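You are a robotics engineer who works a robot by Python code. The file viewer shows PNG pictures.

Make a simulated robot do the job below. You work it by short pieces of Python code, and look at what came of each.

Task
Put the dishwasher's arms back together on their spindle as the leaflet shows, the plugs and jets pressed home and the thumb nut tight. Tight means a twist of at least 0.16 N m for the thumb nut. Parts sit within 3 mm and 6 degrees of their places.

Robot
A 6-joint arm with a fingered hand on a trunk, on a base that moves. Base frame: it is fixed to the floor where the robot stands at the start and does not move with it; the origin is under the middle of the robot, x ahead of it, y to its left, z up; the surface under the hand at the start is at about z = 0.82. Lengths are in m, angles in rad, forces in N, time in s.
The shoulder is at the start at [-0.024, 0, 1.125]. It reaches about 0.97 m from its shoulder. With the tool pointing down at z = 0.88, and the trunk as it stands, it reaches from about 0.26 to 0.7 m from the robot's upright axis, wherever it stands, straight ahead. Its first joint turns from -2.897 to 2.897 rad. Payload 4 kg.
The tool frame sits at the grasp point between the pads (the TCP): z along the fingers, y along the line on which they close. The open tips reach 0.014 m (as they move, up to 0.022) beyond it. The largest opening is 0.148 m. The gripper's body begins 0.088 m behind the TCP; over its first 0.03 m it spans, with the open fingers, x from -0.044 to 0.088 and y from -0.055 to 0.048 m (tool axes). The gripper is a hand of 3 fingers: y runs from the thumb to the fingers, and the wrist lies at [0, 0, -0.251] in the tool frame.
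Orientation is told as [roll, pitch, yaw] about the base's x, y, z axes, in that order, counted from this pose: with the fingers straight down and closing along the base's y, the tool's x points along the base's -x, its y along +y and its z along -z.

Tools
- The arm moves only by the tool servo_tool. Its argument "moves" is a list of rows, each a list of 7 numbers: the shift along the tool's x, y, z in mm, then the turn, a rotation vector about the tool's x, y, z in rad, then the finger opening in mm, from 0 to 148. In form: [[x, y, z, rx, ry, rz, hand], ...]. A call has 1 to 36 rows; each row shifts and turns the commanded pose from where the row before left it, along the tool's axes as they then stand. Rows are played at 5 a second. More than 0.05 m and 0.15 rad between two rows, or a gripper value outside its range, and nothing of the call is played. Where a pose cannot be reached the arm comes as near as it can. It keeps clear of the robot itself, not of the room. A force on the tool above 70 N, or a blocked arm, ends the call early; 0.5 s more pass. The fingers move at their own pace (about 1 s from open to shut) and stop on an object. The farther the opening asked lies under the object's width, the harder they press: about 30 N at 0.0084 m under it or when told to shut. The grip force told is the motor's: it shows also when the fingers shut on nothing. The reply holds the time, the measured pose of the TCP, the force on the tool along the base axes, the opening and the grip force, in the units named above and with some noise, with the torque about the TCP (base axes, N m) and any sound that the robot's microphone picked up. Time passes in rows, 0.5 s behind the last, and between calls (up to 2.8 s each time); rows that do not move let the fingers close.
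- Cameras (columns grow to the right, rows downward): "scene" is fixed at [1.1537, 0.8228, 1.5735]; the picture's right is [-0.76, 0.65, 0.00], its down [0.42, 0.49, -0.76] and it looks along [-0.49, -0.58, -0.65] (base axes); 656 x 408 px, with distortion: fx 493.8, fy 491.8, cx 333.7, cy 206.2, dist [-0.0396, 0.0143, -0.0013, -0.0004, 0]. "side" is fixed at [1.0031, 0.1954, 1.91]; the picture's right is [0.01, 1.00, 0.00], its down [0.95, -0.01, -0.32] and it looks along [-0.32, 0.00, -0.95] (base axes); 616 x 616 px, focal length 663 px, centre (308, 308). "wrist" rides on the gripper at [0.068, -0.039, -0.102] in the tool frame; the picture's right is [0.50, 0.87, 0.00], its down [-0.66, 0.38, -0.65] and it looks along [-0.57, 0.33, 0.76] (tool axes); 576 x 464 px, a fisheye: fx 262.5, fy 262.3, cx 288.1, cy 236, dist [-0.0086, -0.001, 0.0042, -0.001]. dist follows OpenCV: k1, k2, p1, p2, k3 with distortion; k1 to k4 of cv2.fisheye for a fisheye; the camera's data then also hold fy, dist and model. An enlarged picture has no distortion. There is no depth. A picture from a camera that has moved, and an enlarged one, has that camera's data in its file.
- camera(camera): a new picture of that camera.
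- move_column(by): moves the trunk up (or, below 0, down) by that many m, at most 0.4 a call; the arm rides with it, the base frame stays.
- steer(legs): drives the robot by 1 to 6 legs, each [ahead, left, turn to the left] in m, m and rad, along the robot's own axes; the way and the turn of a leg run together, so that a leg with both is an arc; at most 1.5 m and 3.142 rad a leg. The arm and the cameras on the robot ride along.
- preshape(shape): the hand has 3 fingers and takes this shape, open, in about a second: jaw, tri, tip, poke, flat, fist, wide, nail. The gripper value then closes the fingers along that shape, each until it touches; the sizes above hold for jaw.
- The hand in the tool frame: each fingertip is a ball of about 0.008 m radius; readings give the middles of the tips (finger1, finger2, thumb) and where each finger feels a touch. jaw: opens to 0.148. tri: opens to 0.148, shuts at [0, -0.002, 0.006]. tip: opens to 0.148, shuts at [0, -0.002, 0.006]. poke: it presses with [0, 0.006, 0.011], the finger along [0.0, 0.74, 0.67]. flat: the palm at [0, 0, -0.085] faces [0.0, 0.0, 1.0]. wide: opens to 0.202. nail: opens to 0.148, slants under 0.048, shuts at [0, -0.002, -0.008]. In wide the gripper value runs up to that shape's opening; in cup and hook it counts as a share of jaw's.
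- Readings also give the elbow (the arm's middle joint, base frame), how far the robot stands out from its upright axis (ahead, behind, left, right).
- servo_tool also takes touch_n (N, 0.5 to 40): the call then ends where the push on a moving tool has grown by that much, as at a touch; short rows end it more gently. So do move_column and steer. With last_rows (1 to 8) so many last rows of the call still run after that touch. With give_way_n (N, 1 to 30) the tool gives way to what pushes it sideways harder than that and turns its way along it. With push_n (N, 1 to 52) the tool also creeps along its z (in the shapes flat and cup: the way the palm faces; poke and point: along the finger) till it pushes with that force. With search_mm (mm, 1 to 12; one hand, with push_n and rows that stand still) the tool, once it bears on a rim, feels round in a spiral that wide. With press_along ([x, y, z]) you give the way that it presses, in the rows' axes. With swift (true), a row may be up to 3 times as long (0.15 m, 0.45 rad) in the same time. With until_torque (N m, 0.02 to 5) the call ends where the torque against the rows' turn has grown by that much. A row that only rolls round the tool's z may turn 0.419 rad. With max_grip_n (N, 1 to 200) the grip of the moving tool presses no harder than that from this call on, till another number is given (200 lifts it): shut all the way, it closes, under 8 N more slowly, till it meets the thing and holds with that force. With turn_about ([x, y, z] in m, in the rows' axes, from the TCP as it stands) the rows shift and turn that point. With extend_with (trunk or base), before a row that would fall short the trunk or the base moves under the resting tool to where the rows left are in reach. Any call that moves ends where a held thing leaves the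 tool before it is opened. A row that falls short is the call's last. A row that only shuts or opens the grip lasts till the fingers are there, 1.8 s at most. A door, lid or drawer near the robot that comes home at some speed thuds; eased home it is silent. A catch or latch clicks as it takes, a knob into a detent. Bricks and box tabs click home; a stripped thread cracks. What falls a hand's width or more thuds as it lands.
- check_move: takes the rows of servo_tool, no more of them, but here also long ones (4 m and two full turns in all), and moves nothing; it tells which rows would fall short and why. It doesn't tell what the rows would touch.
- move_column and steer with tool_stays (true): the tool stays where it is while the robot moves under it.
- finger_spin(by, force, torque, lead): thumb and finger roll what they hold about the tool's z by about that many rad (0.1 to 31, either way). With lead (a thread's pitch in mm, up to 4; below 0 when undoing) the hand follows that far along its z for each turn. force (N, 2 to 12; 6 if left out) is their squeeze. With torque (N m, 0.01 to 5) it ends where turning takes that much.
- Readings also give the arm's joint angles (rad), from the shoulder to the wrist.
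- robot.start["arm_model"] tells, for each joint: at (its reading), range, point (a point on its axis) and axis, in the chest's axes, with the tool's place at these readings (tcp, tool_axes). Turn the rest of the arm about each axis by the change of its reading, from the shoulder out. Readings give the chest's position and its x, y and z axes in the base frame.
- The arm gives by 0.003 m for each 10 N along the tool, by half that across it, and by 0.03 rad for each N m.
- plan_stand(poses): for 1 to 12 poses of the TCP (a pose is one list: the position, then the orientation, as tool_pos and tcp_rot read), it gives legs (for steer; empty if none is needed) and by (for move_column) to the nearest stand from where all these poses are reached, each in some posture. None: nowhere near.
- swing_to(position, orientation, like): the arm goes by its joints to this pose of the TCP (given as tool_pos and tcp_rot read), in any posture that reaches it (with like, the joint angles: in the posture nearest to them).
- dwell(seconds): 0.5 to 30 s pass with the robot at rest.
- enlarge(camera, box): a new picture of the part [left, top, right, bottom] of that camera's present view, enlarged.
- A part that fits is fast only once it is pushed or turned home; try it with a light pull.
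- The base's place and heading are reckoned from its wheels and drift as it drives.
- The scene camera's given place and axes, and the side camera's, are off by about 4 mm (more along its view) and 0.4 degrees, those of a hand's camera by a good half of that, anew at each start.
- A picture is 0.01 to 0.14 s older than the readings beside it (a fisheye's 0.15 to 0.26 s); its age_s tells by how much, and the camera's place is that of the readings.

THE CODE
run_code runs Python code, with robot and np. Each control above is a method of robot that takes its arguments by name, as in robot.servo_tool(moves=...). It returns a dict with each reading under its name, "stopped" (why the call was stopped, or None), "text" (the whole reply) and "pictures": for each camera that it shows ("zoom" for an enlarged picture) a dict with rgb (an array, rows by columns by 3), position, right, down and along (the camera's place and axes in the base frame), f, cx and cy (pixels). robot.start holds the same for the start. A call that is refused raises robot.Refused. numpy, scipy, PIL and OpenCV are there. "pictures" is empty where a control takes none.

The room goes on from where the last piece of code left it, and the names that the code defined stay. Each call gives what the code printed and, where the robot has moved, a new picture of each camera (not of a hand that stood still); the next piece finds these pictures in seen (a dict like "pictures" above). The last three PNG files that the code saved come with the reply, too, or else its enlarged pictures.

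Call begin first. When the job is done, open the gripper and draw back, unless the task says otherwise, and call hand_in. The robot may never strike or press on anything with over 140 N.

Request:
begin()

```text
The code runs in /workdir/runs/start0.
clock: 0.0
tool_pos: [0.3411, 0.061, 1.0735]
tcp_rot: [0.0, 0.0, 0.001]
wrist_force: [-0.3, -0.6, -0.6]
wrist_torque: [0.01, 0.03, -0.01]
width: 0.148
gripper_force: 0.0
shape: jaw
fingertips: [[0.0704, 0.041, 0.0057], [-0.0717, 0.0402, 0.006], [-0.0002, -0.0826, 0.0056]]
joint angles: [-0.178, -0.052, 0.0, 2.117, -0.03, 0.946, -1.377]
elbow: [0.0393, 0.0022, 1.4965]
trunk travel left (down, up): [-0.275, 0.042]
robot x, y, heading: [-0.0021, -0.0046, 0.002]
stands out: [0.423, 0.278, 0.33, 0.26]
chest position: [-0.0539, 0.0006, 1.1292]
chest axes: [[0.9912, 0.0, -0.1322], [0.0, 1.0, 0.0], [0.1322, 0.0, 0.9912]]
at 0 s; pictures: scene, wrist, side
```

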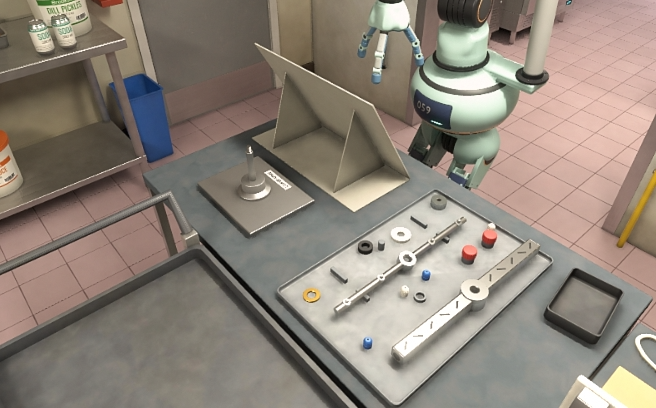

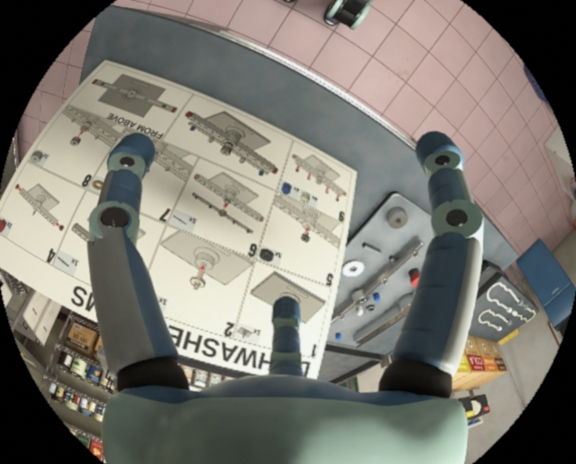

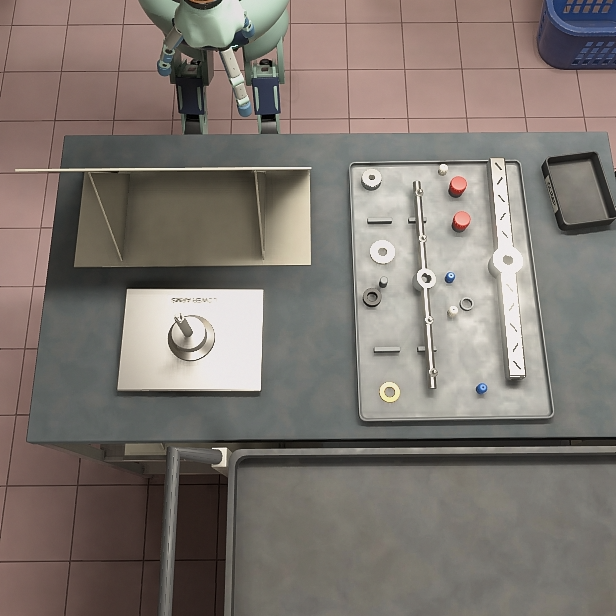

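```python
import numpy as np, cv2
from PIL import Image
print(robot.start.keys())
print(robot.start['arm_model'])
for k,v in robot.start['pictures'].items():
    print(k,{a:b for a,b in v.items() if a!='rgb'})
def save(rgb,name,scale=1):
    im=Image.fromarray(np.asarray(rgb).astype(np.uint8))
    if scale!=1: im=im.resize((int(im.width*scale),int(im.height*scale)),Image.LANCZOS)
    im.save(name)
r=robot.enlarge(camera='wrist',box=[0,50,370,390])
z=r['pictures']['zoom']; print(z['rgb'].shape,{a:b for a,b in z.items() if a!='rgb'})
save(z['rgb'][::-1,::-1],'a.png')
r=robot.enlarge(camera='side',box=[340,140,560,430])
save(r['pictures']['zoom']['rgb'],'b.png')
r=robot.enlarge(camera='scene',box=[270,180,560,408])
save(r['pictures']['zoom']['rgb'],'c.png')
```

```text
dict_keys(['stopped', 'text', 'clock', 'tool_pos', 'tcp_rot', 'wrist_force', 'wrist_torque', 'width', 'gripper_force', 'shape', 'fingertips', 'joint angles', 'elbow', 'trunk travel left (down, up)', 'robot x, y, heading', 'stands out', 'chest position', 'chest axes', 'pictures', 'arm_model'])
{'at': [-0.17767, -0.05253, 0.0, 2.11761, -0.02897, 0.94614, -1.37759], 'range': [[-2.86234, 2.86234], [-1.46608, 2.05949], [0.0, 0.0], [0.03491, 2.56563], [-2.86234, 2.86234], [-2.00713, 2.00713], [-3.00197, 3.00197]], 'point': [[0.03, 0.0, -0.1675], [0.03, 0.0, 0.0], [0.0242, -0.001, 0.1122], [0.048, 0.0032, 0.3759], [0.1616, 0.0236, 0.3569], [0.3652, 0.0602, 0.2454], [0.3745, 0.0602, 0.176]], 'axis': [[0.0, 0.0, -1.0], [-0.1767, 0.9843, 0.0], [0.0, 0.0, 0.0], [-0.1767, 0.9843, 0.0], [0.8665, 0.1556, -0.4744], [-0.1902, 0.9814, -0.0255], [0.1323, -0.0001, -0.9912]], 'slides': [False, False, False, False, False, False, False], 'tcp': [0.3984, 0.0602, -0.0031], 'tool_axes': [[-0.9912, 0.0, -0.1323], [0.0001, 1.0, -0.0001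], [0.1323, -0.0001, -0.9912]]}
scene {'position': array([1.1537, 0.8228, 1.5735]), 'right': array([-0.7608,  0.649 ,  0.    ]), 'down': array([ 0.4207,  0.4932, -0.7614]), 'along': array([-0.4942, -0.5793, -0.6482]), 'f': 493.8, 'cx': 333.7, 'cy': 206.2, 'fy': 491.8, 'dist': array([-0.0396,  0.0143, -0.0013, -0.0004,  0.    ]), 'model': 'radial', 'age_s': 0.037}
wrist {'position': array([0.274 , 0.0202, 1.1771]), 'right': array([-0.4996,  0.8663, -0.0018]), 'down': array([0.6535, 0.3783, 0.6557]), 'along': array([ 0.5687,  0.3263, -0.755 ]), 'f': 262.5, 'cx': 288.1, 'cy': 236.0, 'fy': 262.3, 'dist': array([-0.0086, -0.001 ,  0.0042, -0.001 ]), 'model': 'fisheye', 'age_s': 0.181}
side {'position': array([1.0031, 0.1954, 1.91  ]), 'right': array([0.0056, 1.    , 0.    ]), 'down': array([ 0.949 , -0.0053, -0.3154]), 'along': array([-0.3154,  0.0018, -0.949 ]), 'f': 663.1, 'cx': 308.0, 'cy': 308.0, 'age_s': 0.037}
(576, 576, 3) {'position': array([0.274 , 0.0202, 1.1771]), 'right': array([-0.4996,  0.8663, -0.0018]), 'down': array([0.6535, 0.3783, 0.6557]), 'along': array([ 0.5687,  0.3263, -0.755 ]), 'f': 134.3, 'cx': 287.8, 'cy': 287.8, 'age_s': 0.181}
at 0 s; pictures: a.png, b.png, c.png
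```

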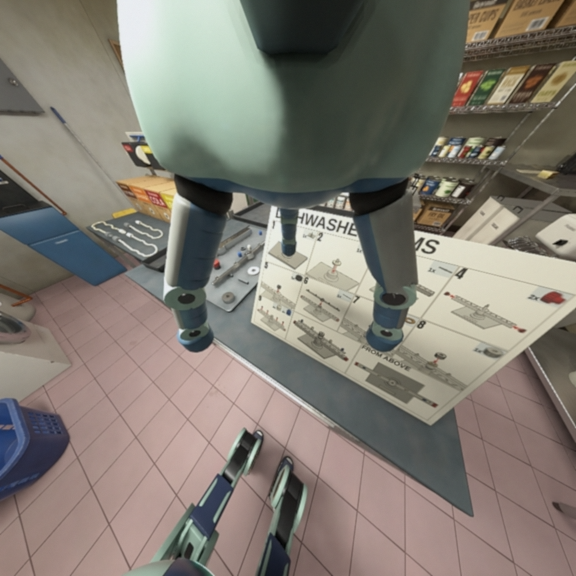

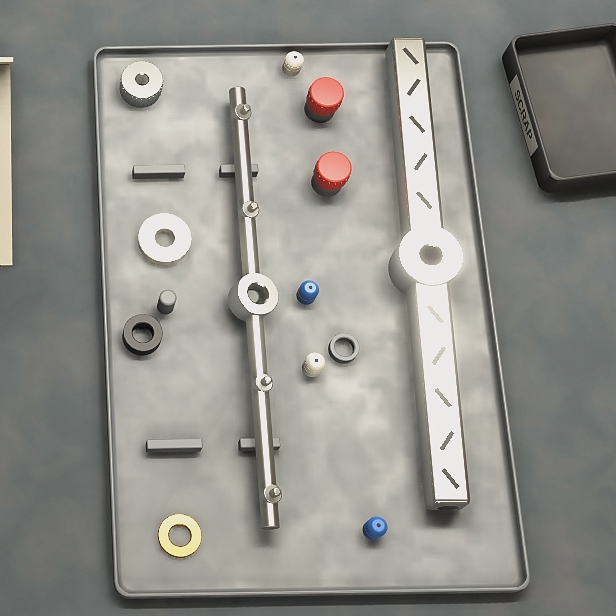

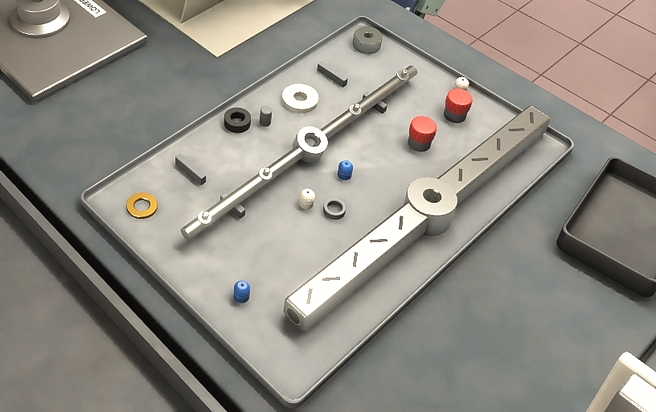

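```python
from scipy.spatial.transform import Rotation as Rot
np.set_printoptions(precision=4,suppress=True,linewidth=150)
def ray(c,u,v):
    fy=c.get('fy',c['f'])
    K=np.array([[c['f'],0,c['cx']],[0,fy,c['cy']],[0,0,1.]])
    m=c.get('model')
    pt=np.array([[[u,v]]],float)
    if m=='fisheye':
        xd=np.array([(u-c['cx'])/c['f'],(v-c['cy'])/fy]); thd=np.linalg.norm(xd); th=thd; k=c['dist']
        for i in range(20):
            th=thd/(1+k[0]*th**2+k[1]*th**4+k[2]*th**6+k[3]*th**8)
        d=np.r_[np.sin(th)*xd/max(thd,1e-9),np.cos(th)]
    elif m=='radial':
        x=cv2.undistortPoints(pt,K,np.array(c['dist'],float))[0,0]; d=np.r_[x,1]
    else:
        d=np.array([(u-c['cx'])/c['f'],(v-c['cy'])/fy,1])
    d=d[0]*np.array(c['right'])+d[1]*np.array(c['down'])+d[2]*np.array(c['along'])
    return np.array(c['position']),d/np.linalg.norm(d)
def proj(c,P):
    P=np.atleast_2d(np.array(P,float))-np.array(c['position'])
    x=P@np.array(c['right']);y=P@np.array(c['down']);z=P@np.array(c['along'])
    fy=c.get('fy',c['f']);m=c.get('model')
    if m=='fisheye':
        r=np.hypot(x,y);th=np.arctan2(r,z);k=c['dist']
        thd=th*(1+k[0]*th**2+k[1]*th**4+k[2]*th**6+k[3]*th**8)
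        a=thd*x/np.maximum(r,1e-9);b=thd*y/np.maximum(r,1e-9)
    elif m=='radial':
        a=x/z;b=y/z;k=c['dist'];r2=a*a+b*b;g=1+k[0]*r2+k[1]*r2*r2+k[4]*r2**3
        a,b=a*g+2*k[2]*a*b+k[3]*(r2+2*a*a),b*g+k[2]*(r2+2*b*b)+2*k[3]*a*b
    else: a=x/z;b=y/z
    return np.c_[a*c['f']+c['cx'],b*fy+c['cy']]
def onz(c,u,v,z):
    o,d=ray(c,u,v); return o+d*(z-o[2])/d[2]
def tri(*obs):
    A=np.zeros((3,3));b=np.zeros(3);rs=[]
    for c,u,v in obs:
        o,d=ray(c,u,v);M=np.eye(3)-np.outer(d,d);A+=M;b+=M@o;rs.append((M,o))
    p=np.linalg.solve(A,b)
    return p,[round(float(np.linalg.norm(M@(p-o))),4) for M,o in rs]
S0=robot.start['pictures']
print('leaflet top far',tri((S0['scene'],256,43),(S0['side'],15,170)))
print('leaflet top near',tri((S0['scene'],372,104),(S0['side'],310,168)))
print('spindle top',tri((S0['scene'],249,147),(S0['side'],178,318)))
print('yellow',tri((S0['scene'],311,295),(S0['side'],389,392)))
print('nut',tri((S0['scene'],438,200),(S0['side'],371,177)))
print('hub',tri((S0['scene'],476,289),(S0['side'],507,259)))
print('hub2',tri((S0['scene'],407,258),(S0['side'],426,278)))
for i,b in enumerate([[0,60,200,260],[150,90,360,300],[100,200,340,400]]):
    r=robot.enlarge(camera='wrist',box=b)
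    save(r['pictures']['zoom']['rgb'][::-1,::-1],'abc'[i]+'.png',1.5)
```

```text
leaflet top far (array([ 0.5252, -0.2115,  1.091 ]), [0.0001, 0.0001])
leaflet top near (array([0.5238, 0.2012, 1.0913]), [0.0007, 0.0007])
spindle top (array([0.7026, 0.0034, 0.9657]), [0.0013, 0.0013])
yellow (array([0.7906, 0.3301, 0.8287]), [0.0001, 0.0001])
nut (array([0.401 , 0.3125, 0.8463]), [0.0005, 0.0005])
hub (array([0.5656, 0.5396, 0.8599]), [0.0022, 0.0022])
hub2 (array([0.5998, 0.3985, 0.856 ]), [0.0004, 0.0004])
at 0 s; pictures: a.png, b.png, c.png
```

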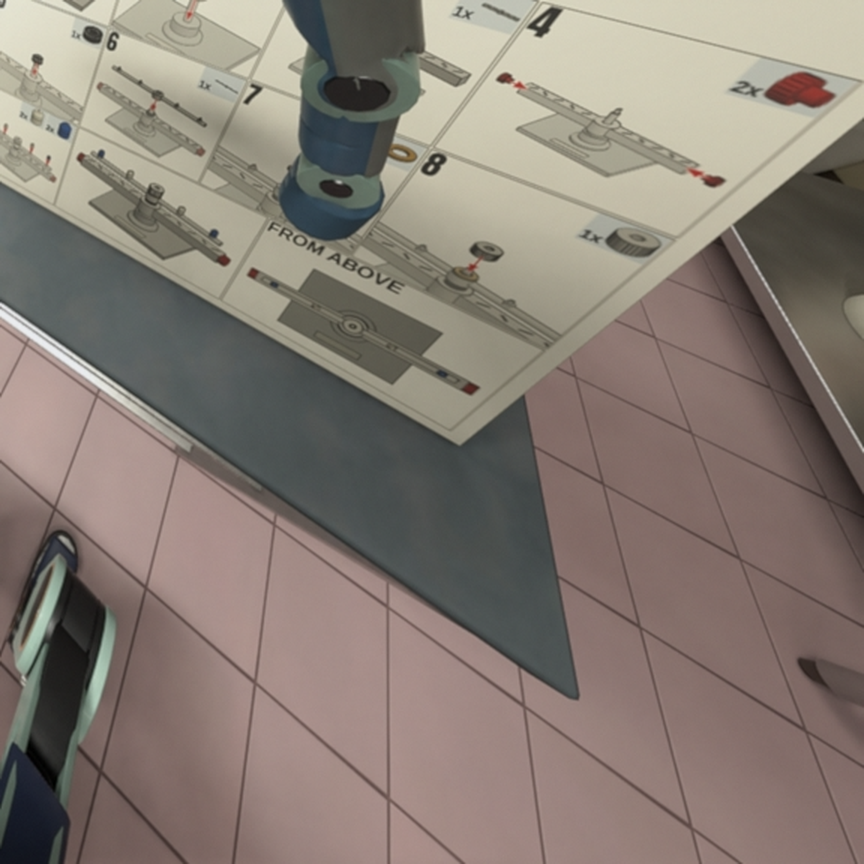

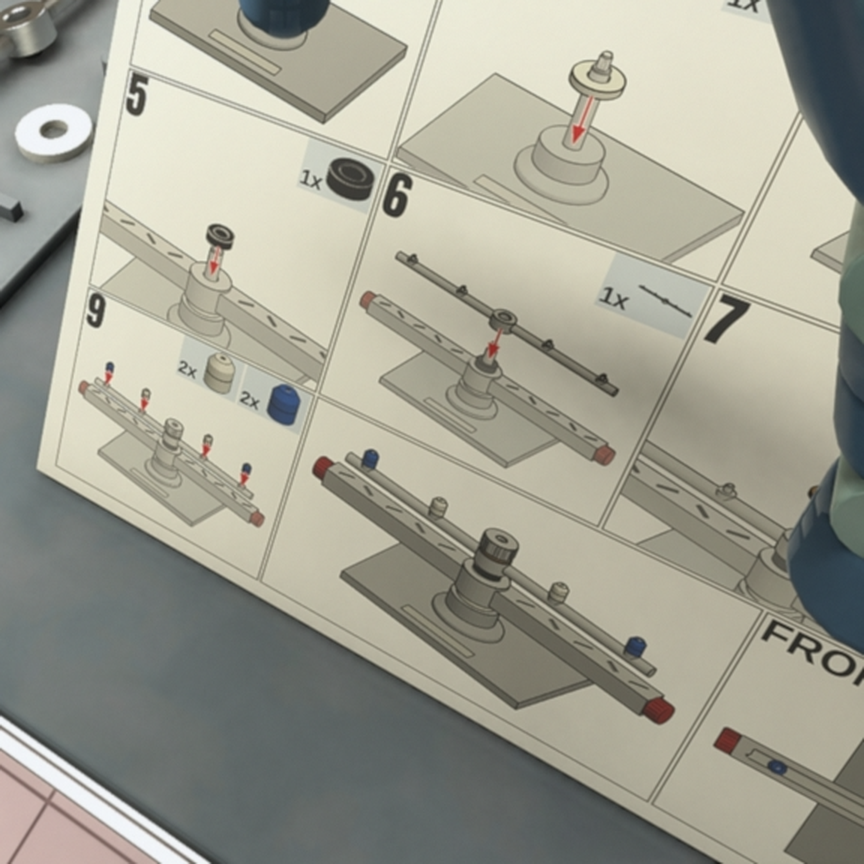

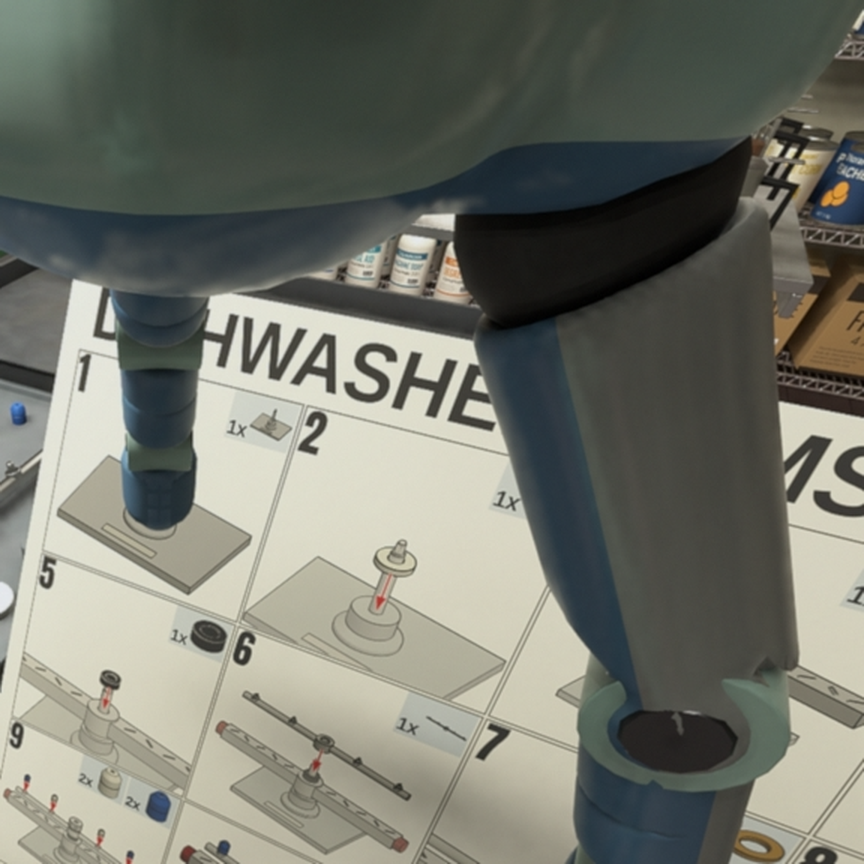

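```python
R0=np.diag([-1.,1,-1])
def rpy2R(rpy): return Rot.from_euler('xyz',rpy).as_matrix()@R0
def R2rpy(R): return Rot.from_matrix(R@R0).as_euler('xyz')
def Rdown(yaw): return rpy2R([0,0,yaw])
st={'r':robot.start,'hand':148.}
def upd(r):
    if 'tool_pos' in r: st['r']=r
    return r
def pose():
    r=st['r']; return np.array(r['tool_pos'],float),rpy2R(r['tcp_rot'])
def show(r=None,extra=()):
    r=r or st['r']
    print('t',r.get('clock'),'pos',np.array(r['tool_pos']),'rot',np.array(r['tcp_rot']),'F',r['wrist_force'],'T',r['wrist_torque'],'w',r['width'],'g',r['gripper_force'],'stop',r['stopped'])
    for e in extra: print('  ',e,r.get(e))
def mkrows(p0,Ra,p1,Rb,hand,step=0.04,astep=0.13,n=None):
    rv=Rot.from_matrix(Ra.T@Rb).as_rotvec()
    d=np.array(p1)-np.array(p0)
    if n is None: n=max(1,int(np.ceil(max(np.linalg.norm(d)/step,np.linalg.norm(rv)/astep))))
    rows=[];R=Ra.copy()
    for i in range(n):
        rows.append([*(R.T@d/n*1000),*(rv/n),hand])
        R=R@Rot.from_rotvec(rv/n).as_matrix()
    return [[float(x) for x in q] for q in rows]
def goto(p,R=None,hand=None,step=0.04,astep=0.13,**kw):
    p0,Ra=pose()
    if R is None: R=Ra
    if hand is None: hand=st['hand']
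    st['hand']=hand
    rows=mkrows(p0,Ra,p,R,hand,step,astep)
    for i in range(0,len(rows),36):
        r=upd(robot.servo_tool(moves=rows[i:i+36],**kw))
        if r['stopped']: break
    show(r); return r
r=goto([0.33,-0.09,1.075],Rdown(0))
print(r['text'])
def look(cam,P,half):
    c=robot.camera(camera=cam)['pictures'][cam]
    u,v=proj(c,P)[0]
    h,w=c['rgb'].shape[:2]
    hh=half*h/w
    b=[u-half,v-hh,u+half,v+hh]
    b=[int(round(max(0,b[0]))),int(round(max(0,b[1]))),int(round(min(w,b[2]))),int(round(min(h,b[3])))]
    return robot.enlarge(camera=cam,box=b)['pictures']['zoom']
for i,b in enumerate([[150,100,300,250],[150,190,300,340],[270,150,420,300]]):
    r=robot.enlarge(camera='wrist',box=b)
    save(r['pictures']['zoom']['rgb'][::-1,::-1],'abc'[i]+'.png',1.5)
```

```text
t 1.2 pos [ 0.3286 -0.0931  1.0752] rot [0.006 0.001 0.   ] F [-0.3, -0.4, 0.0] T [0.01, 0.01, 0.01] w 0.148 g 0.0 stop None
clock: 1.2
tool_pos: [0.3286, -0.0931, 1.0752]
tcp_rot: [0.006, 0.001, 0.0]
wrist_force: [-0.3, -0.4, 0.0]
wrist_torque: [0.01, 0.01, 0.01]
width: 0.148
gripper_force: 0.0
shape: jaw
fingertips: [[0.0704, 0.041, 0.0057], [-0.0717, 0.0402, 0.006], [-0.0002, -0.0826, 0.0056]]
joint angles: [0.284, -0.063, 0.0, 2.131, 0.052, 0.949, -1.883]
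elbow: [0.0412, -0.006, 1.4967]
joints allow a turn about the tool's z of: [4.887, -1.047]
trunk travel left (down, up): [-0.275, 0.042]
robot x, y, heading: [-0.0021, -0.0046, 0.002]
stands out: [0.411, 0.278, 0.33, 0.26]
chest position: [-0.0538, 0.0003, 1.1292]
chest axes: [[0.9912, 0.0001, -0.1323], [0.0, 1.0, 0.0002], [0.1323, -0.0002, 0.9912]]
at 1 s; pictures: scene, wrist, side, a.png, b.png, c.png
```

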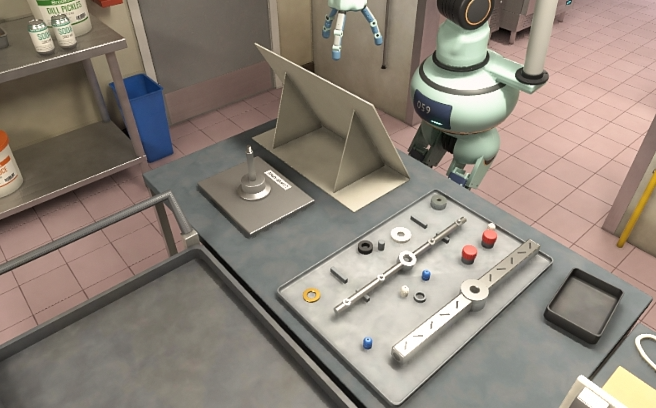

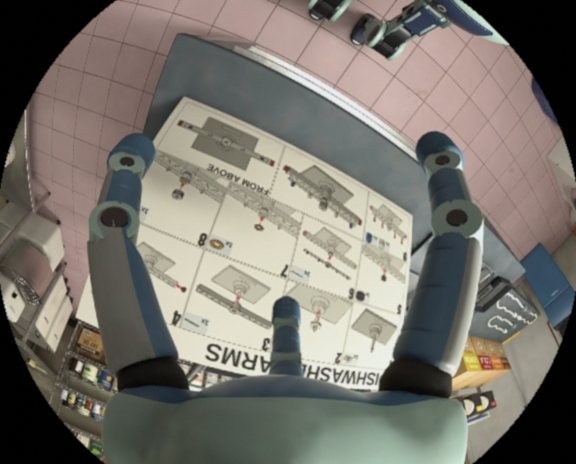

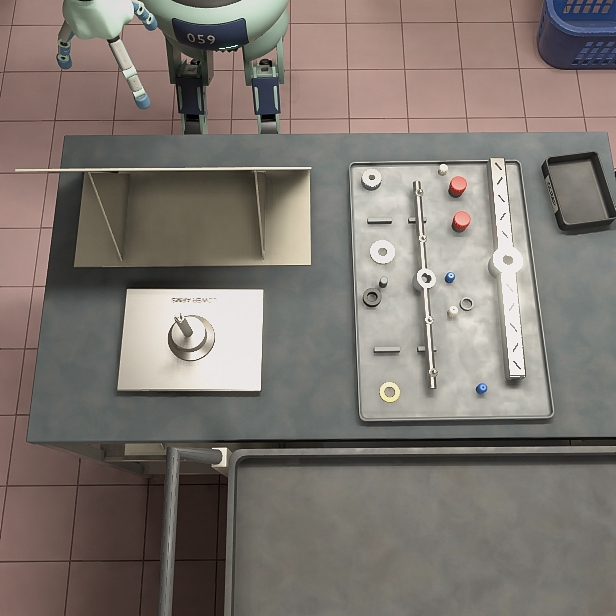

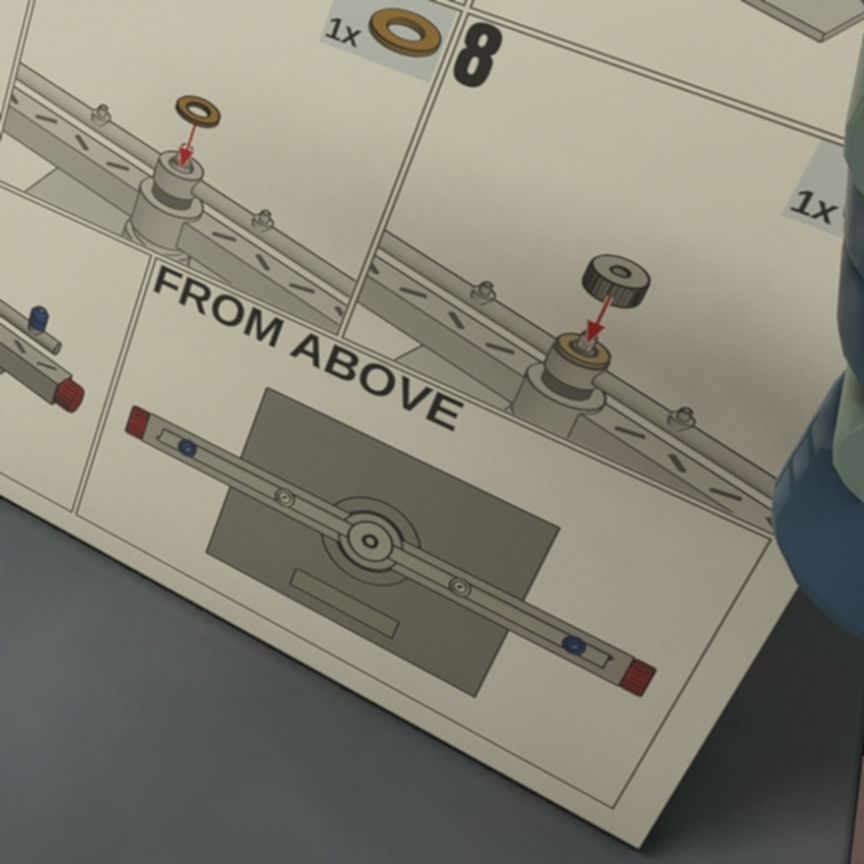

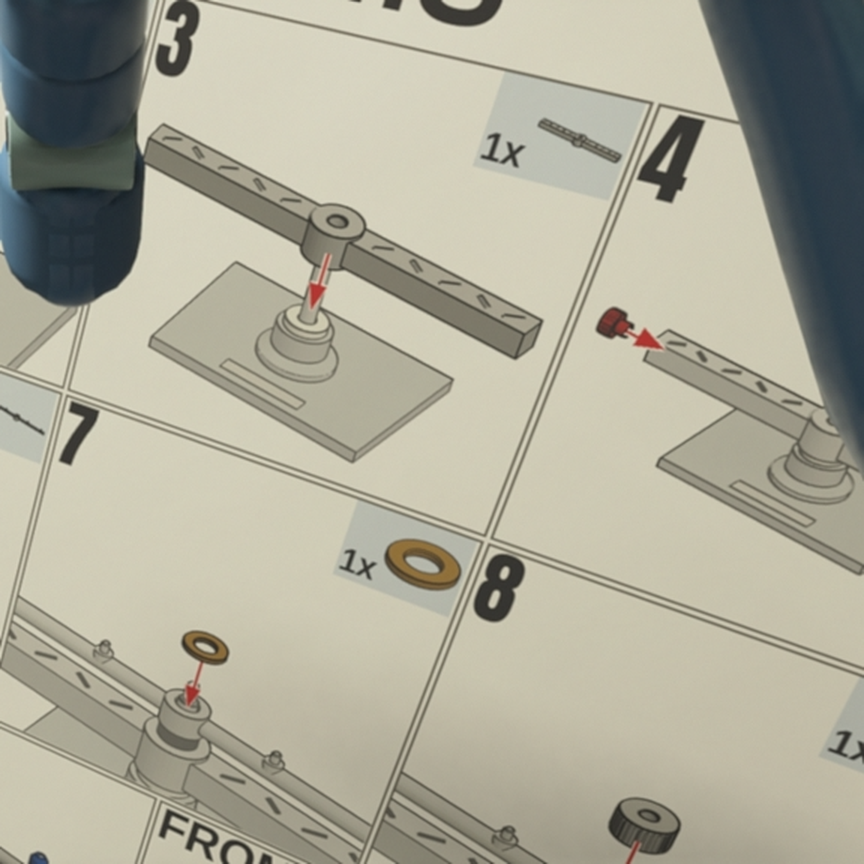

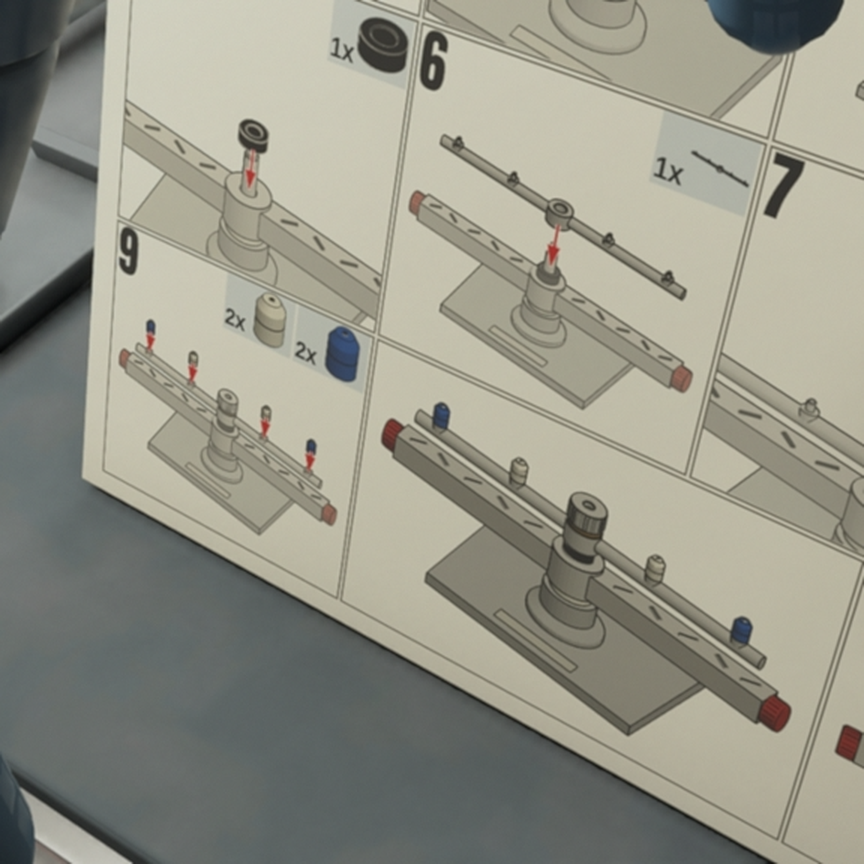

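```python
r=robot.enlarge(camera='wrist',box=[300,280,400,380])
save(r['pictures']['zoom']['rgb'][::-1,::-1],'a.png',1.5)
def mosaic(ims,name,cols=2,scale=1):
    h=max(i.shape[0] for i in ims);w=max(i.shape[1] for i in ims)
    rows=(len(ims)+cols-1)//cols
    M=np.zeros((rows*h,cols*w,3),np.uint8)
    for k,i in enumerate(ims): M[(k//cols)*h:(k//cols)*h+i.shape[0],(k%cols)*w:(k%cols)*w+i.shape[1]]=i
    save(M,name,scale)
def zm(cam,b): return robot.enlarge(camera=cam,box=[int(round(x)) for x in b])['pictures']['zoom']
Zs=[zm('side',b) for b in ([345,155,448,258],[420,150,523,253],[350,230,453,333],[425,230,528,333])]
mosaic([z['rgb'] for z in Zs],'b.png')
Zc=[zm('scene',b) for b in ([345,215,455,283],[415,185,525,253],[380,250,490,318],[200,140,310,208],[440,220,550,288],[335,305,445,373])]
mosaic([z['rgb'] for z in Zc],'c.png')
```

```text
at 1 s; pictures: a.png, b.png, c.png
```

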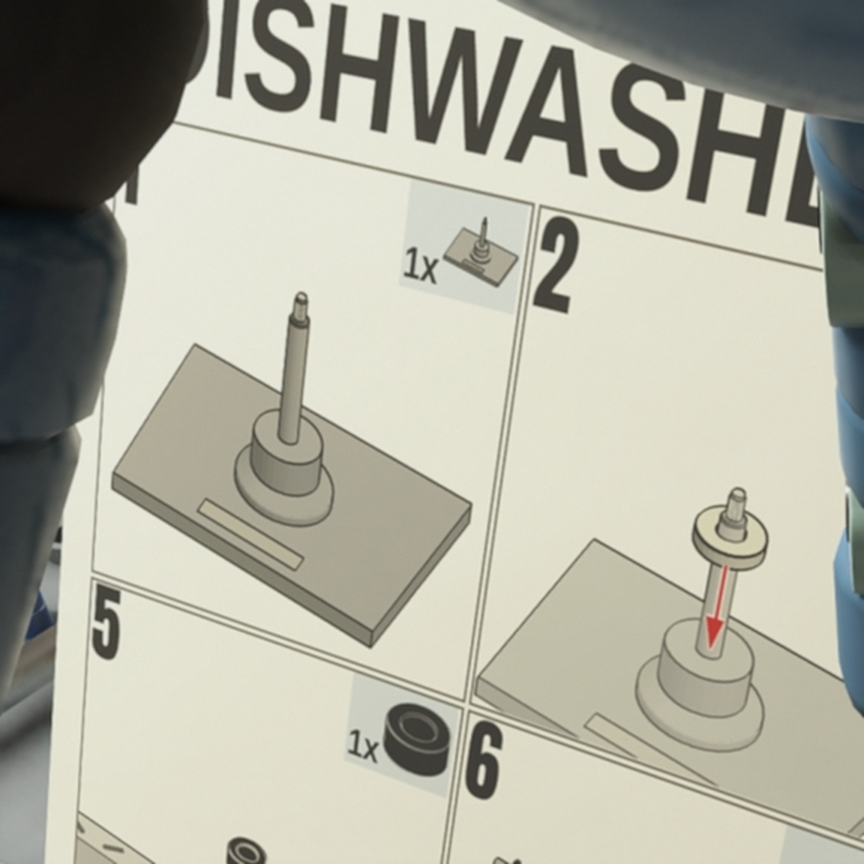

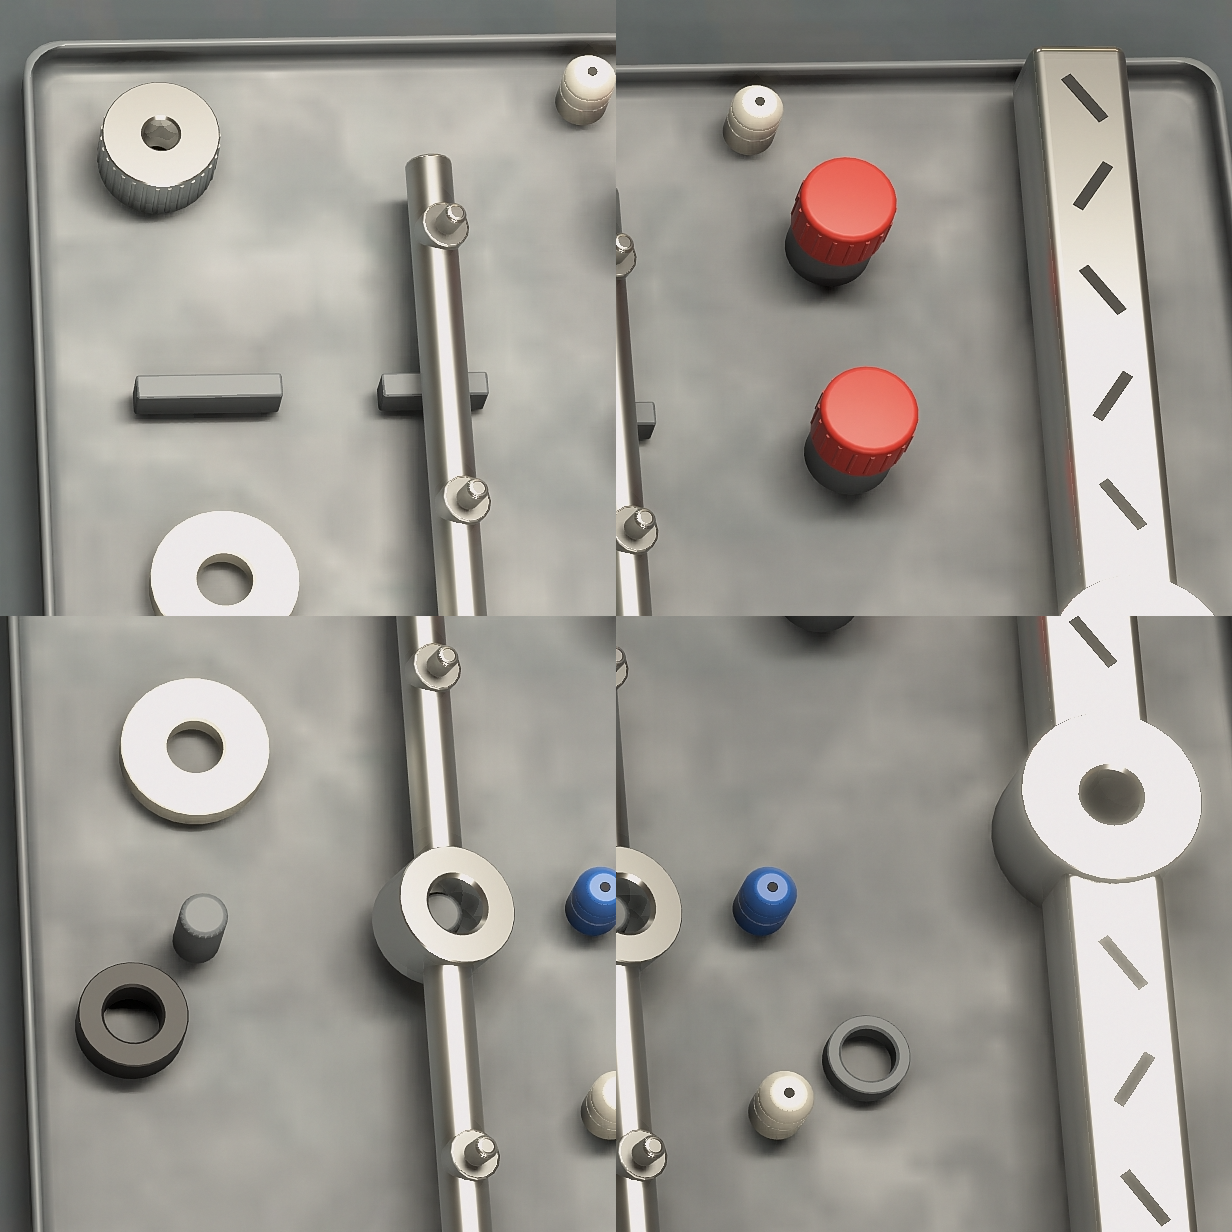

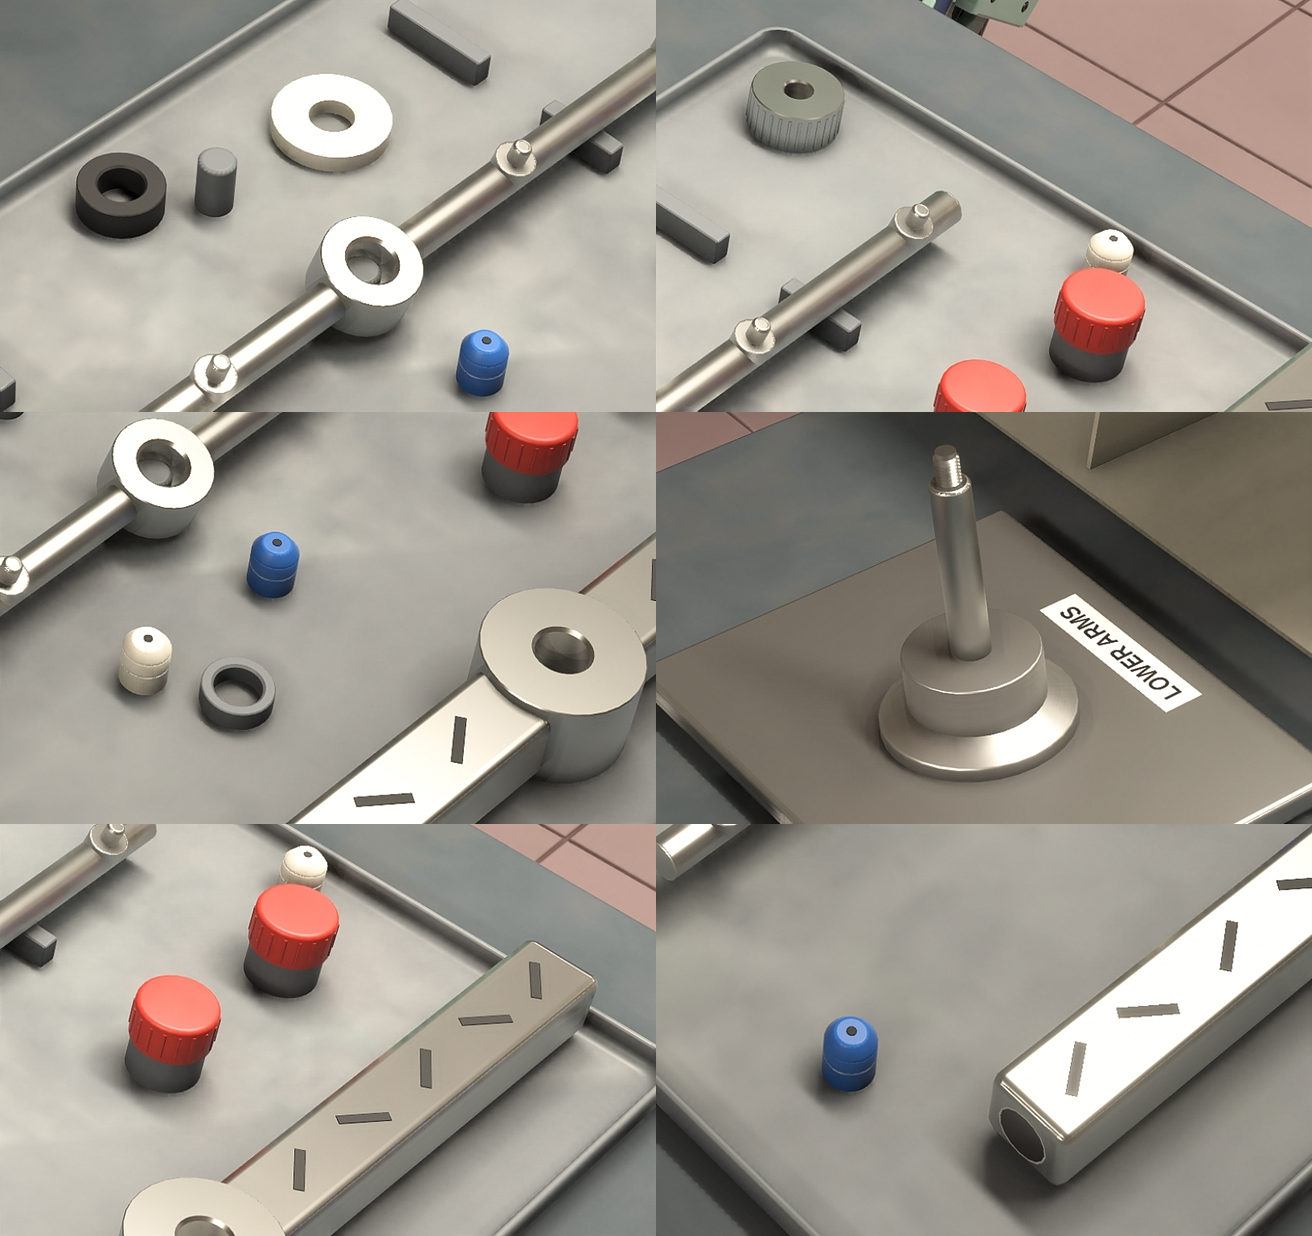

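```python
sc,sd=seen['scene'],seen['side']
print('label',tri((sc,422,103),(sd,202,39)))
print('table',onz(sd,64,134,0.82),onz(sd,605,132,0.82),onz(sd,28,440,0.82))
print('feet',tri((S0['wrist'],335,22),(seen['wrist'],362,40)),onz(sd,195,130,0.05),onz(sd,268,130,0.05))
print('cart rail',tri((sc,170,197),(sd,174,455)))
# parts from zoomed pictures
P={}
P['nut']=tri((Zs[0],161,133),(Zc[1],797-656,90))
P['w1']=tri((Zs[1],760-616,101),(Zc[1],1113-656,238))
P['plug1']=tri((Zs[1],848-616,198),(Zc[1],1103-656,295))
P['plug2']=tri((Zs[1],870-616,408),(Zc[4],176,1001-824))
P['washer']=tri((Zs[2],195,746-616),(Zc[0],331,115))
P['spacer']=tri((Zs[2],133,1013-616),(Zc[0],121,181))
P['peg']=tri((Zs[2],203,916-616),(Zc[0],217,161))
P['rhub']=tri((Zs[2],457,906-616),(Zc[0],372,261))
P['b1']=tri((Zs[3],772-616,887-616),(Zc[0],486,340))
P['w2']=tri((Zs[3],789-616,1093-616),(Zc[2],148,638-412))
P['ring']=tri((Zs[3],867-616,1055-616),(Zc[2],237,686-412))
P['whub']=tri((Zs[3],1112-616,795-616),(Zc[2],563,650-412))
for k,v in P.items(): print(k,v)
for k,z,a,b in [('nut',Zs[0],(103,133),(220,133)),('washer',Zs[2],(121,130),(269,130)),('washer',Zs[2],(166,130),(224,130)),('spacer',Zs[2],(79,397),(188,397)),('spacer',Zs[2],(102,397),(165,397)),('rhub',Zs[2],(400,290),(514,290)),('rhub',Zs[2],(427,290),(489,290)),('whub',Zs[3],(1022-616,179),(1201-616,179)),('whub',Zs[3],(1079-616,179),(1145-616,179)),('plug1',Zs[1],(801-616,198),(896-616,198)),('ring',Zs[3],(824-616,439),(910-616,439)),('ring',Zs[3],(838-616,439),(896-616,439)),('b1',Zs[3],(745-616,280),(797-616,280))]:
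    h=P[k][0][2]
    print(k,round(np.linalg.norm(onz(z,*a,h)-onz(z,*b,h))*1000,1))
r=robot.enlarge(camera='wrist',box=[230,0,430,110]); save(r['pictures']['zoom']['rgb'],'a.png',1.5)
z=zm('side',[140,0,330,190]);save(z['rgb'],'b.png')
z=zm('scene',[380,0,620,200]);save(z['rgb'],'c.png',1.3)
```

```text
label (array([ 0.1067, -0.0033,  0.8618]), [0.001, 0.001])
table [ 0.2903 -0.2636  0.82  ] [0.2917 0.7637 0.82  ] [ 0.8643 -0.2587  0.82  ]
feet (array([ 0.0405,  0.1246, -0.0916]), [0.007, 0.007]) [-0.2259 -0.1644  0.05  ] [-0.2245  0.0725  0.05  ]
cart rail (array([0.9   , 0.001 , 0.9259]), [0.0006, 0.0006])
nut (array([0.4018, 0.3144, 0.8484]), [0.0004, 0.0004])
w1 (array([0.3815, 0.4462, 0.8497]), [0.001, 0.001])
plug1 (array([0.4207, 0.4675, 0.8606]), [0.001, 0.001])
plug2 (array([0.4905, 0.4682, 0.8617]), [0.0007, 0.0007])
washer (array([0.5428, 0.3291, 0.8371]), [0.0004, 0.0004])
spacer (array([0.6273, 0.3074, 0.8416]), [0.0004, 0.0004])
peg (array([0.6008, 0.3277, 0.8496]), [0.0005, 0.0005])
rhub (array([0.6   , 0.3996, 0.8556]), [0.001, 0.001])
b1 (array([0.5913, 0.4438, 0.8475]), [0.0009, 0.0009])
w2 (array([0.6535, 0.4441, 0.8469]), [0.0009, 0.0009])
ring (array([0.6381, 0.4701, 0.8349]), [0.0009, 0.0009])
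whub (array([0.5692, 0.5397, 0.8622]), [0.0012, 0.0012])
nut 35.3
washer 43.4
washer 17.0
spacer 31.1
spacer 18.0
rhub 32.4
rhub 17.6
whub 51.1
whub 18.8
plug1 28.3
ring 24.6
ring 16.6
b1 14.9
at 1 s; pictures: a.png, b.png, c.png
```

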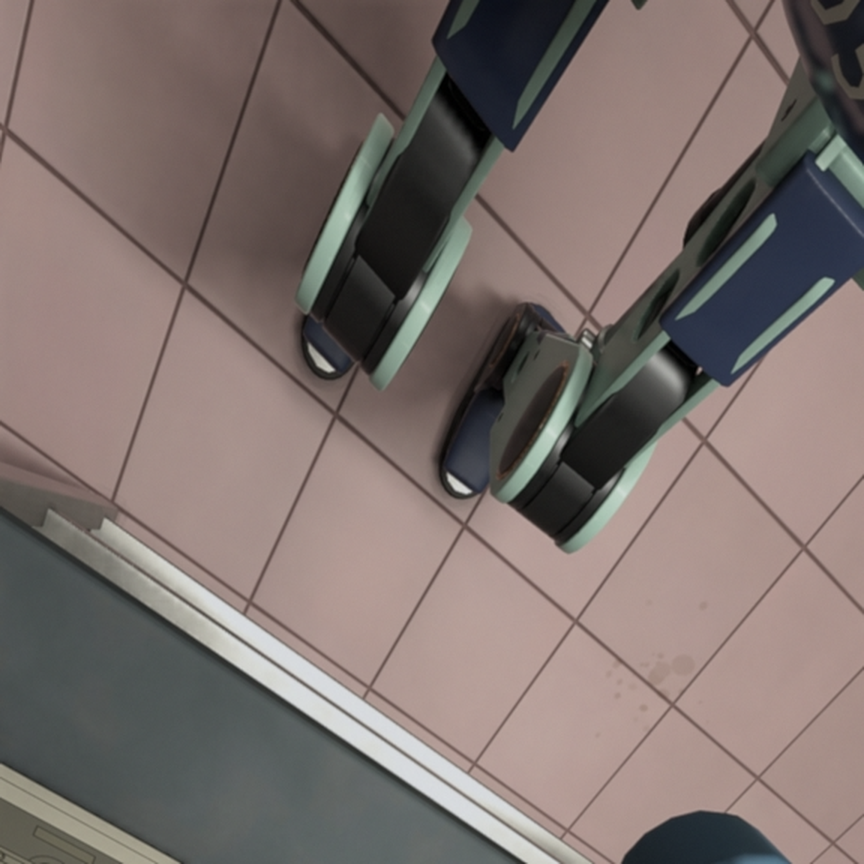

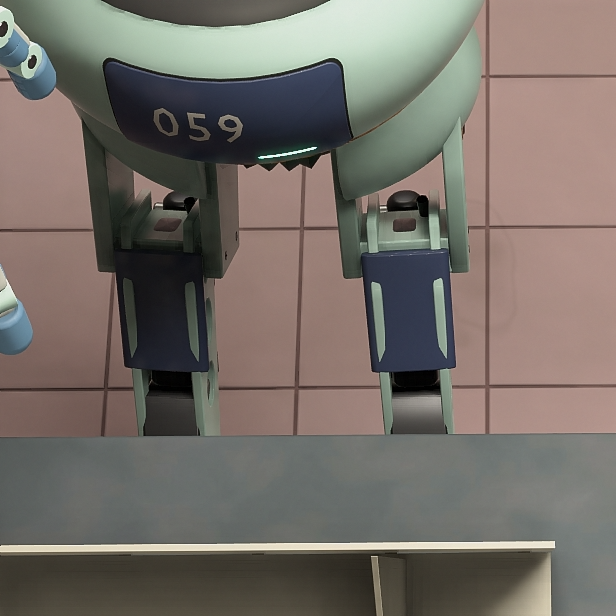

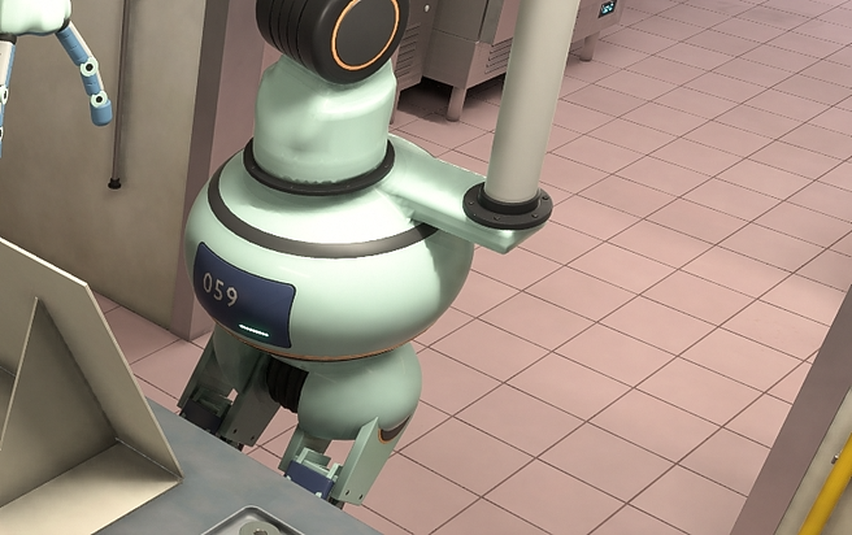

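```python
from scipy.optimize import least_squares
AM=robot.start['arm_model']
q_at=np.array(AM['at']);PT=np.array(AM['point']);AX=np.array(AM['axis']);RNG=np.array(AM['range'])
ACT=[0,1,3,4,5,6]
def fk(q,full=False):
    R=np.eye(3);t=np.zeros(3);pts=[]
    for i in range(7):
        pts.append(R@PT[i]+t)
        if i==2: continue
        Ri=Rot.from_rotvec(AX[i]/np.linalg.norm(AX[i])*(q[i]-q_at[i])).as_matrix()
        t=t+R@(PT[i]-Ri@PT[i]);R=R@Ri
    p=R@np.array(AM['tcp'])+t;Rt=R@np.array(AM['tool_axes']).T
    return (p,Rt,np.array(pts)) if full else (p,Rt)
def chest(r=None):
    r=r or st['r'];return np.array(r['chest position']),np.array(r['chest axes']).T
def ik(p,R,q0=None,ch=None):
    c,C=ch or chest()
    pc=C.T@(np.array(p)-c);Rc=C.T@R
    q0=np.array(q0 if q0 is not None else st['r']['joint angles'],float)
    def f(x):
        q=np.zeros(7);q[ACT]=x;a,B=fk(q)
        return np.r_[a-pc,0.2*Rot.from_matrix(B@Rc.T).as_rotvec()]
    s=least_squares(f,np.clip(q0[ACT],RNG[ACT,0]+1e-3,RNG[ACT,1]-1e-3),bounds=(RNG[ACT,0],RNG[ACT,1]))
    q=np.zeros(7);q[ACT]=s.x
    pts=fk(q,True)[2]@C.T+c
    return q,np.linalg.norm(s.fun),pts
p,R=fk(st['r']['joint angles']);c,C=chest();print(C@p+c,R2rpy(C@R))
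for d in (0.62,0.66,0.68,0.70,0.72):
    for z in (0.83,0.9,1.0):
        q,e,pts=ik([d,0,z],Rdown(-1.0));print(d,z,q,round(e,4),pts[3],pts[5])
for poses in ([[0.79,0.33,0.835,0,0,-1],[0.70,0,1.0,0,0,-1],[0.40,0.31,0.84,0,0,-1]],[[0.78,0.49,0.835,0,0,-1],[0.70,0,1.0,0,0,-1]]):
    try: print(robot.plan_stand(poses=poses)['text'])
    except Exception as e: print(e)
zz=r['pictures']['zoom']
print('knee',onz(zz,560/1.5,535/1.5,0.4),onz(zz,560/1.5,535/1.5,0.35),onz(zz,560/1.5,535/1.5,0.45))
print('knee',onz(zz,360/1.5,370/1.5,0.4),onz(zz,360/1.5,370/1.5,0.35),onz(zz,360/1.5,370/1.5,0.45))
print('toe',onz(zz,460/1.5,495/1.5,0.02),onz(zz,325/1.5,378/1.5,0.02))
print('under',[onz(zz,105/1.5,520/1.5,z) for z in (0.1,0.3,0.5,0.7)])
```

```text
[ 0.3281 -0.0925  1.0743] [0.0058 0.0006 0.0003]
0.62 0.83 [ 0.0005  0.9557  0.      1.1514 -0.0002  0.9018 -0.5711] 0.0 [0.3253 0.0001 1.2653] [0.6199 0.     1.0807]
0.62 0.9 [ 0.0005  0.8442  0.      1.1577 -0.0002  1.007  -0.5711] 0.0 [0.3075 0.0001 1.3033] [0.6199 0.     1.1507]
0.62 1.0 [ 0.0005  0.726   0.      1.0847 -0.0002  1.1982 -0.5711] 0.0 [0.2842 0.0001 1.3411] [0.6199 0.     1.2507]
0.66 0.83 [ 0.0005  1.0872  0.      0.8671 -0.0002  1.0546 -0.5711] 0.0 [0.3406 0.0001 1.2183] [0.6599 0.     1.0807]
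0.66 0.9 [ 0.0005  0.981   0.      0.8754 -0.0002  1.1525 -0.5711] 0.0 [0.3287 0.0001 1.2564] [0.6599 0.     1.1507]
0.66 1.0 [ 0.0004  0.8847  0.      0.7754 -0.0001  1.3489 -0.5711] 0.0 [0.3144 0.0001 1.2897] [0.6599 0.     1.2507]
0.68 0.83 [ 0.0005  1.1818  0.      0.6657 -0.0002  1.1614 -0.5711] 0.0 [0.3478 0.0001 1.1834] [0.6799 0.     1.0807]
0.68 0.9 [ 0.0004  1.0769  0.      0.6772 -0.0001  1.2548 -0.5711] 0.0 [0.3396 0.0001 1.222 ] [0.6799 0.     1.1507]
0.68 1.0 [ 0.0004  1.0094  0.      0.5256 -0.0001  1.4739 -0.5711] 0.0 [0.3323 0.0001 1.2463] [0.6799 0.     1.2507]
0.7 0.83 [ 0.0004  1.3984  0.      0.2107 -0.0001  1.3965 -0.5711] 0.0008 [0.3516 0.0001 1.1021] [0.6986 0.     1.0807]
0.7 0.9 [ 0.0004  1.3017  0.      0.2108 -0.0001  1.4954 -0.5711] 0.0003 [0.352  0.0001 1.1385] [0.6995 0.     1.1507]
0.7 1.0 [ 0.0004  1.164   0.      0.2107 -0.0001  1.608  -0.5711] 0.0068 [0.3467 0.0001 1.19  ] [0.6892 0.     1.2499]
0.72 0.83 [ 0.0004  1.3983  0.      0.2107 -0.0001  1.3481 -0.5711] 0.0133 [0.3516 0.0001 1.1022] [0.6986 0.0001 1.0809]
0.72 0.9 [ 0.0004  1.3026  0.      0.2107 -0.0001  1.446  -0.5711] 0.0127 [0.3521 0.0001 1.1382] [0.6995 0.     1.1501]
0.72 1.0 [ 0.0004  1.1666  0.      0.2107 -0.0001  1.5571 -0.5711] 0.0191 [0.3468 0.0001 1.189 ] [0.6895 0.0001 1.248 ]
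legs: None
by: None
legs: None
by: None
knee [0.1179 0.11   0.4   ] [0.1087 0.1257 0.35  ] [0.1271 0.0944 0.45  ]
knee [ 0.1268 -0.0916  0.4   ] [ 0.1182 -0.0889  0.35  ] [ 0.1354 -0.0943  0.45  ]
toe [0.0826 0.096  0.02  ] [ 0.0857 -0.1013  0.02  ]
under [array([ 0.314 , -0.2579,  0.1   ]), array([ 0.3042, -0.2349,  0.3   ]), array([ 0.2944, -0.2119,  0.5   ]), array([ 0.2846, -0.1888,  0.7   ])]
at 1 s; pictures: scene, wrist, side
```

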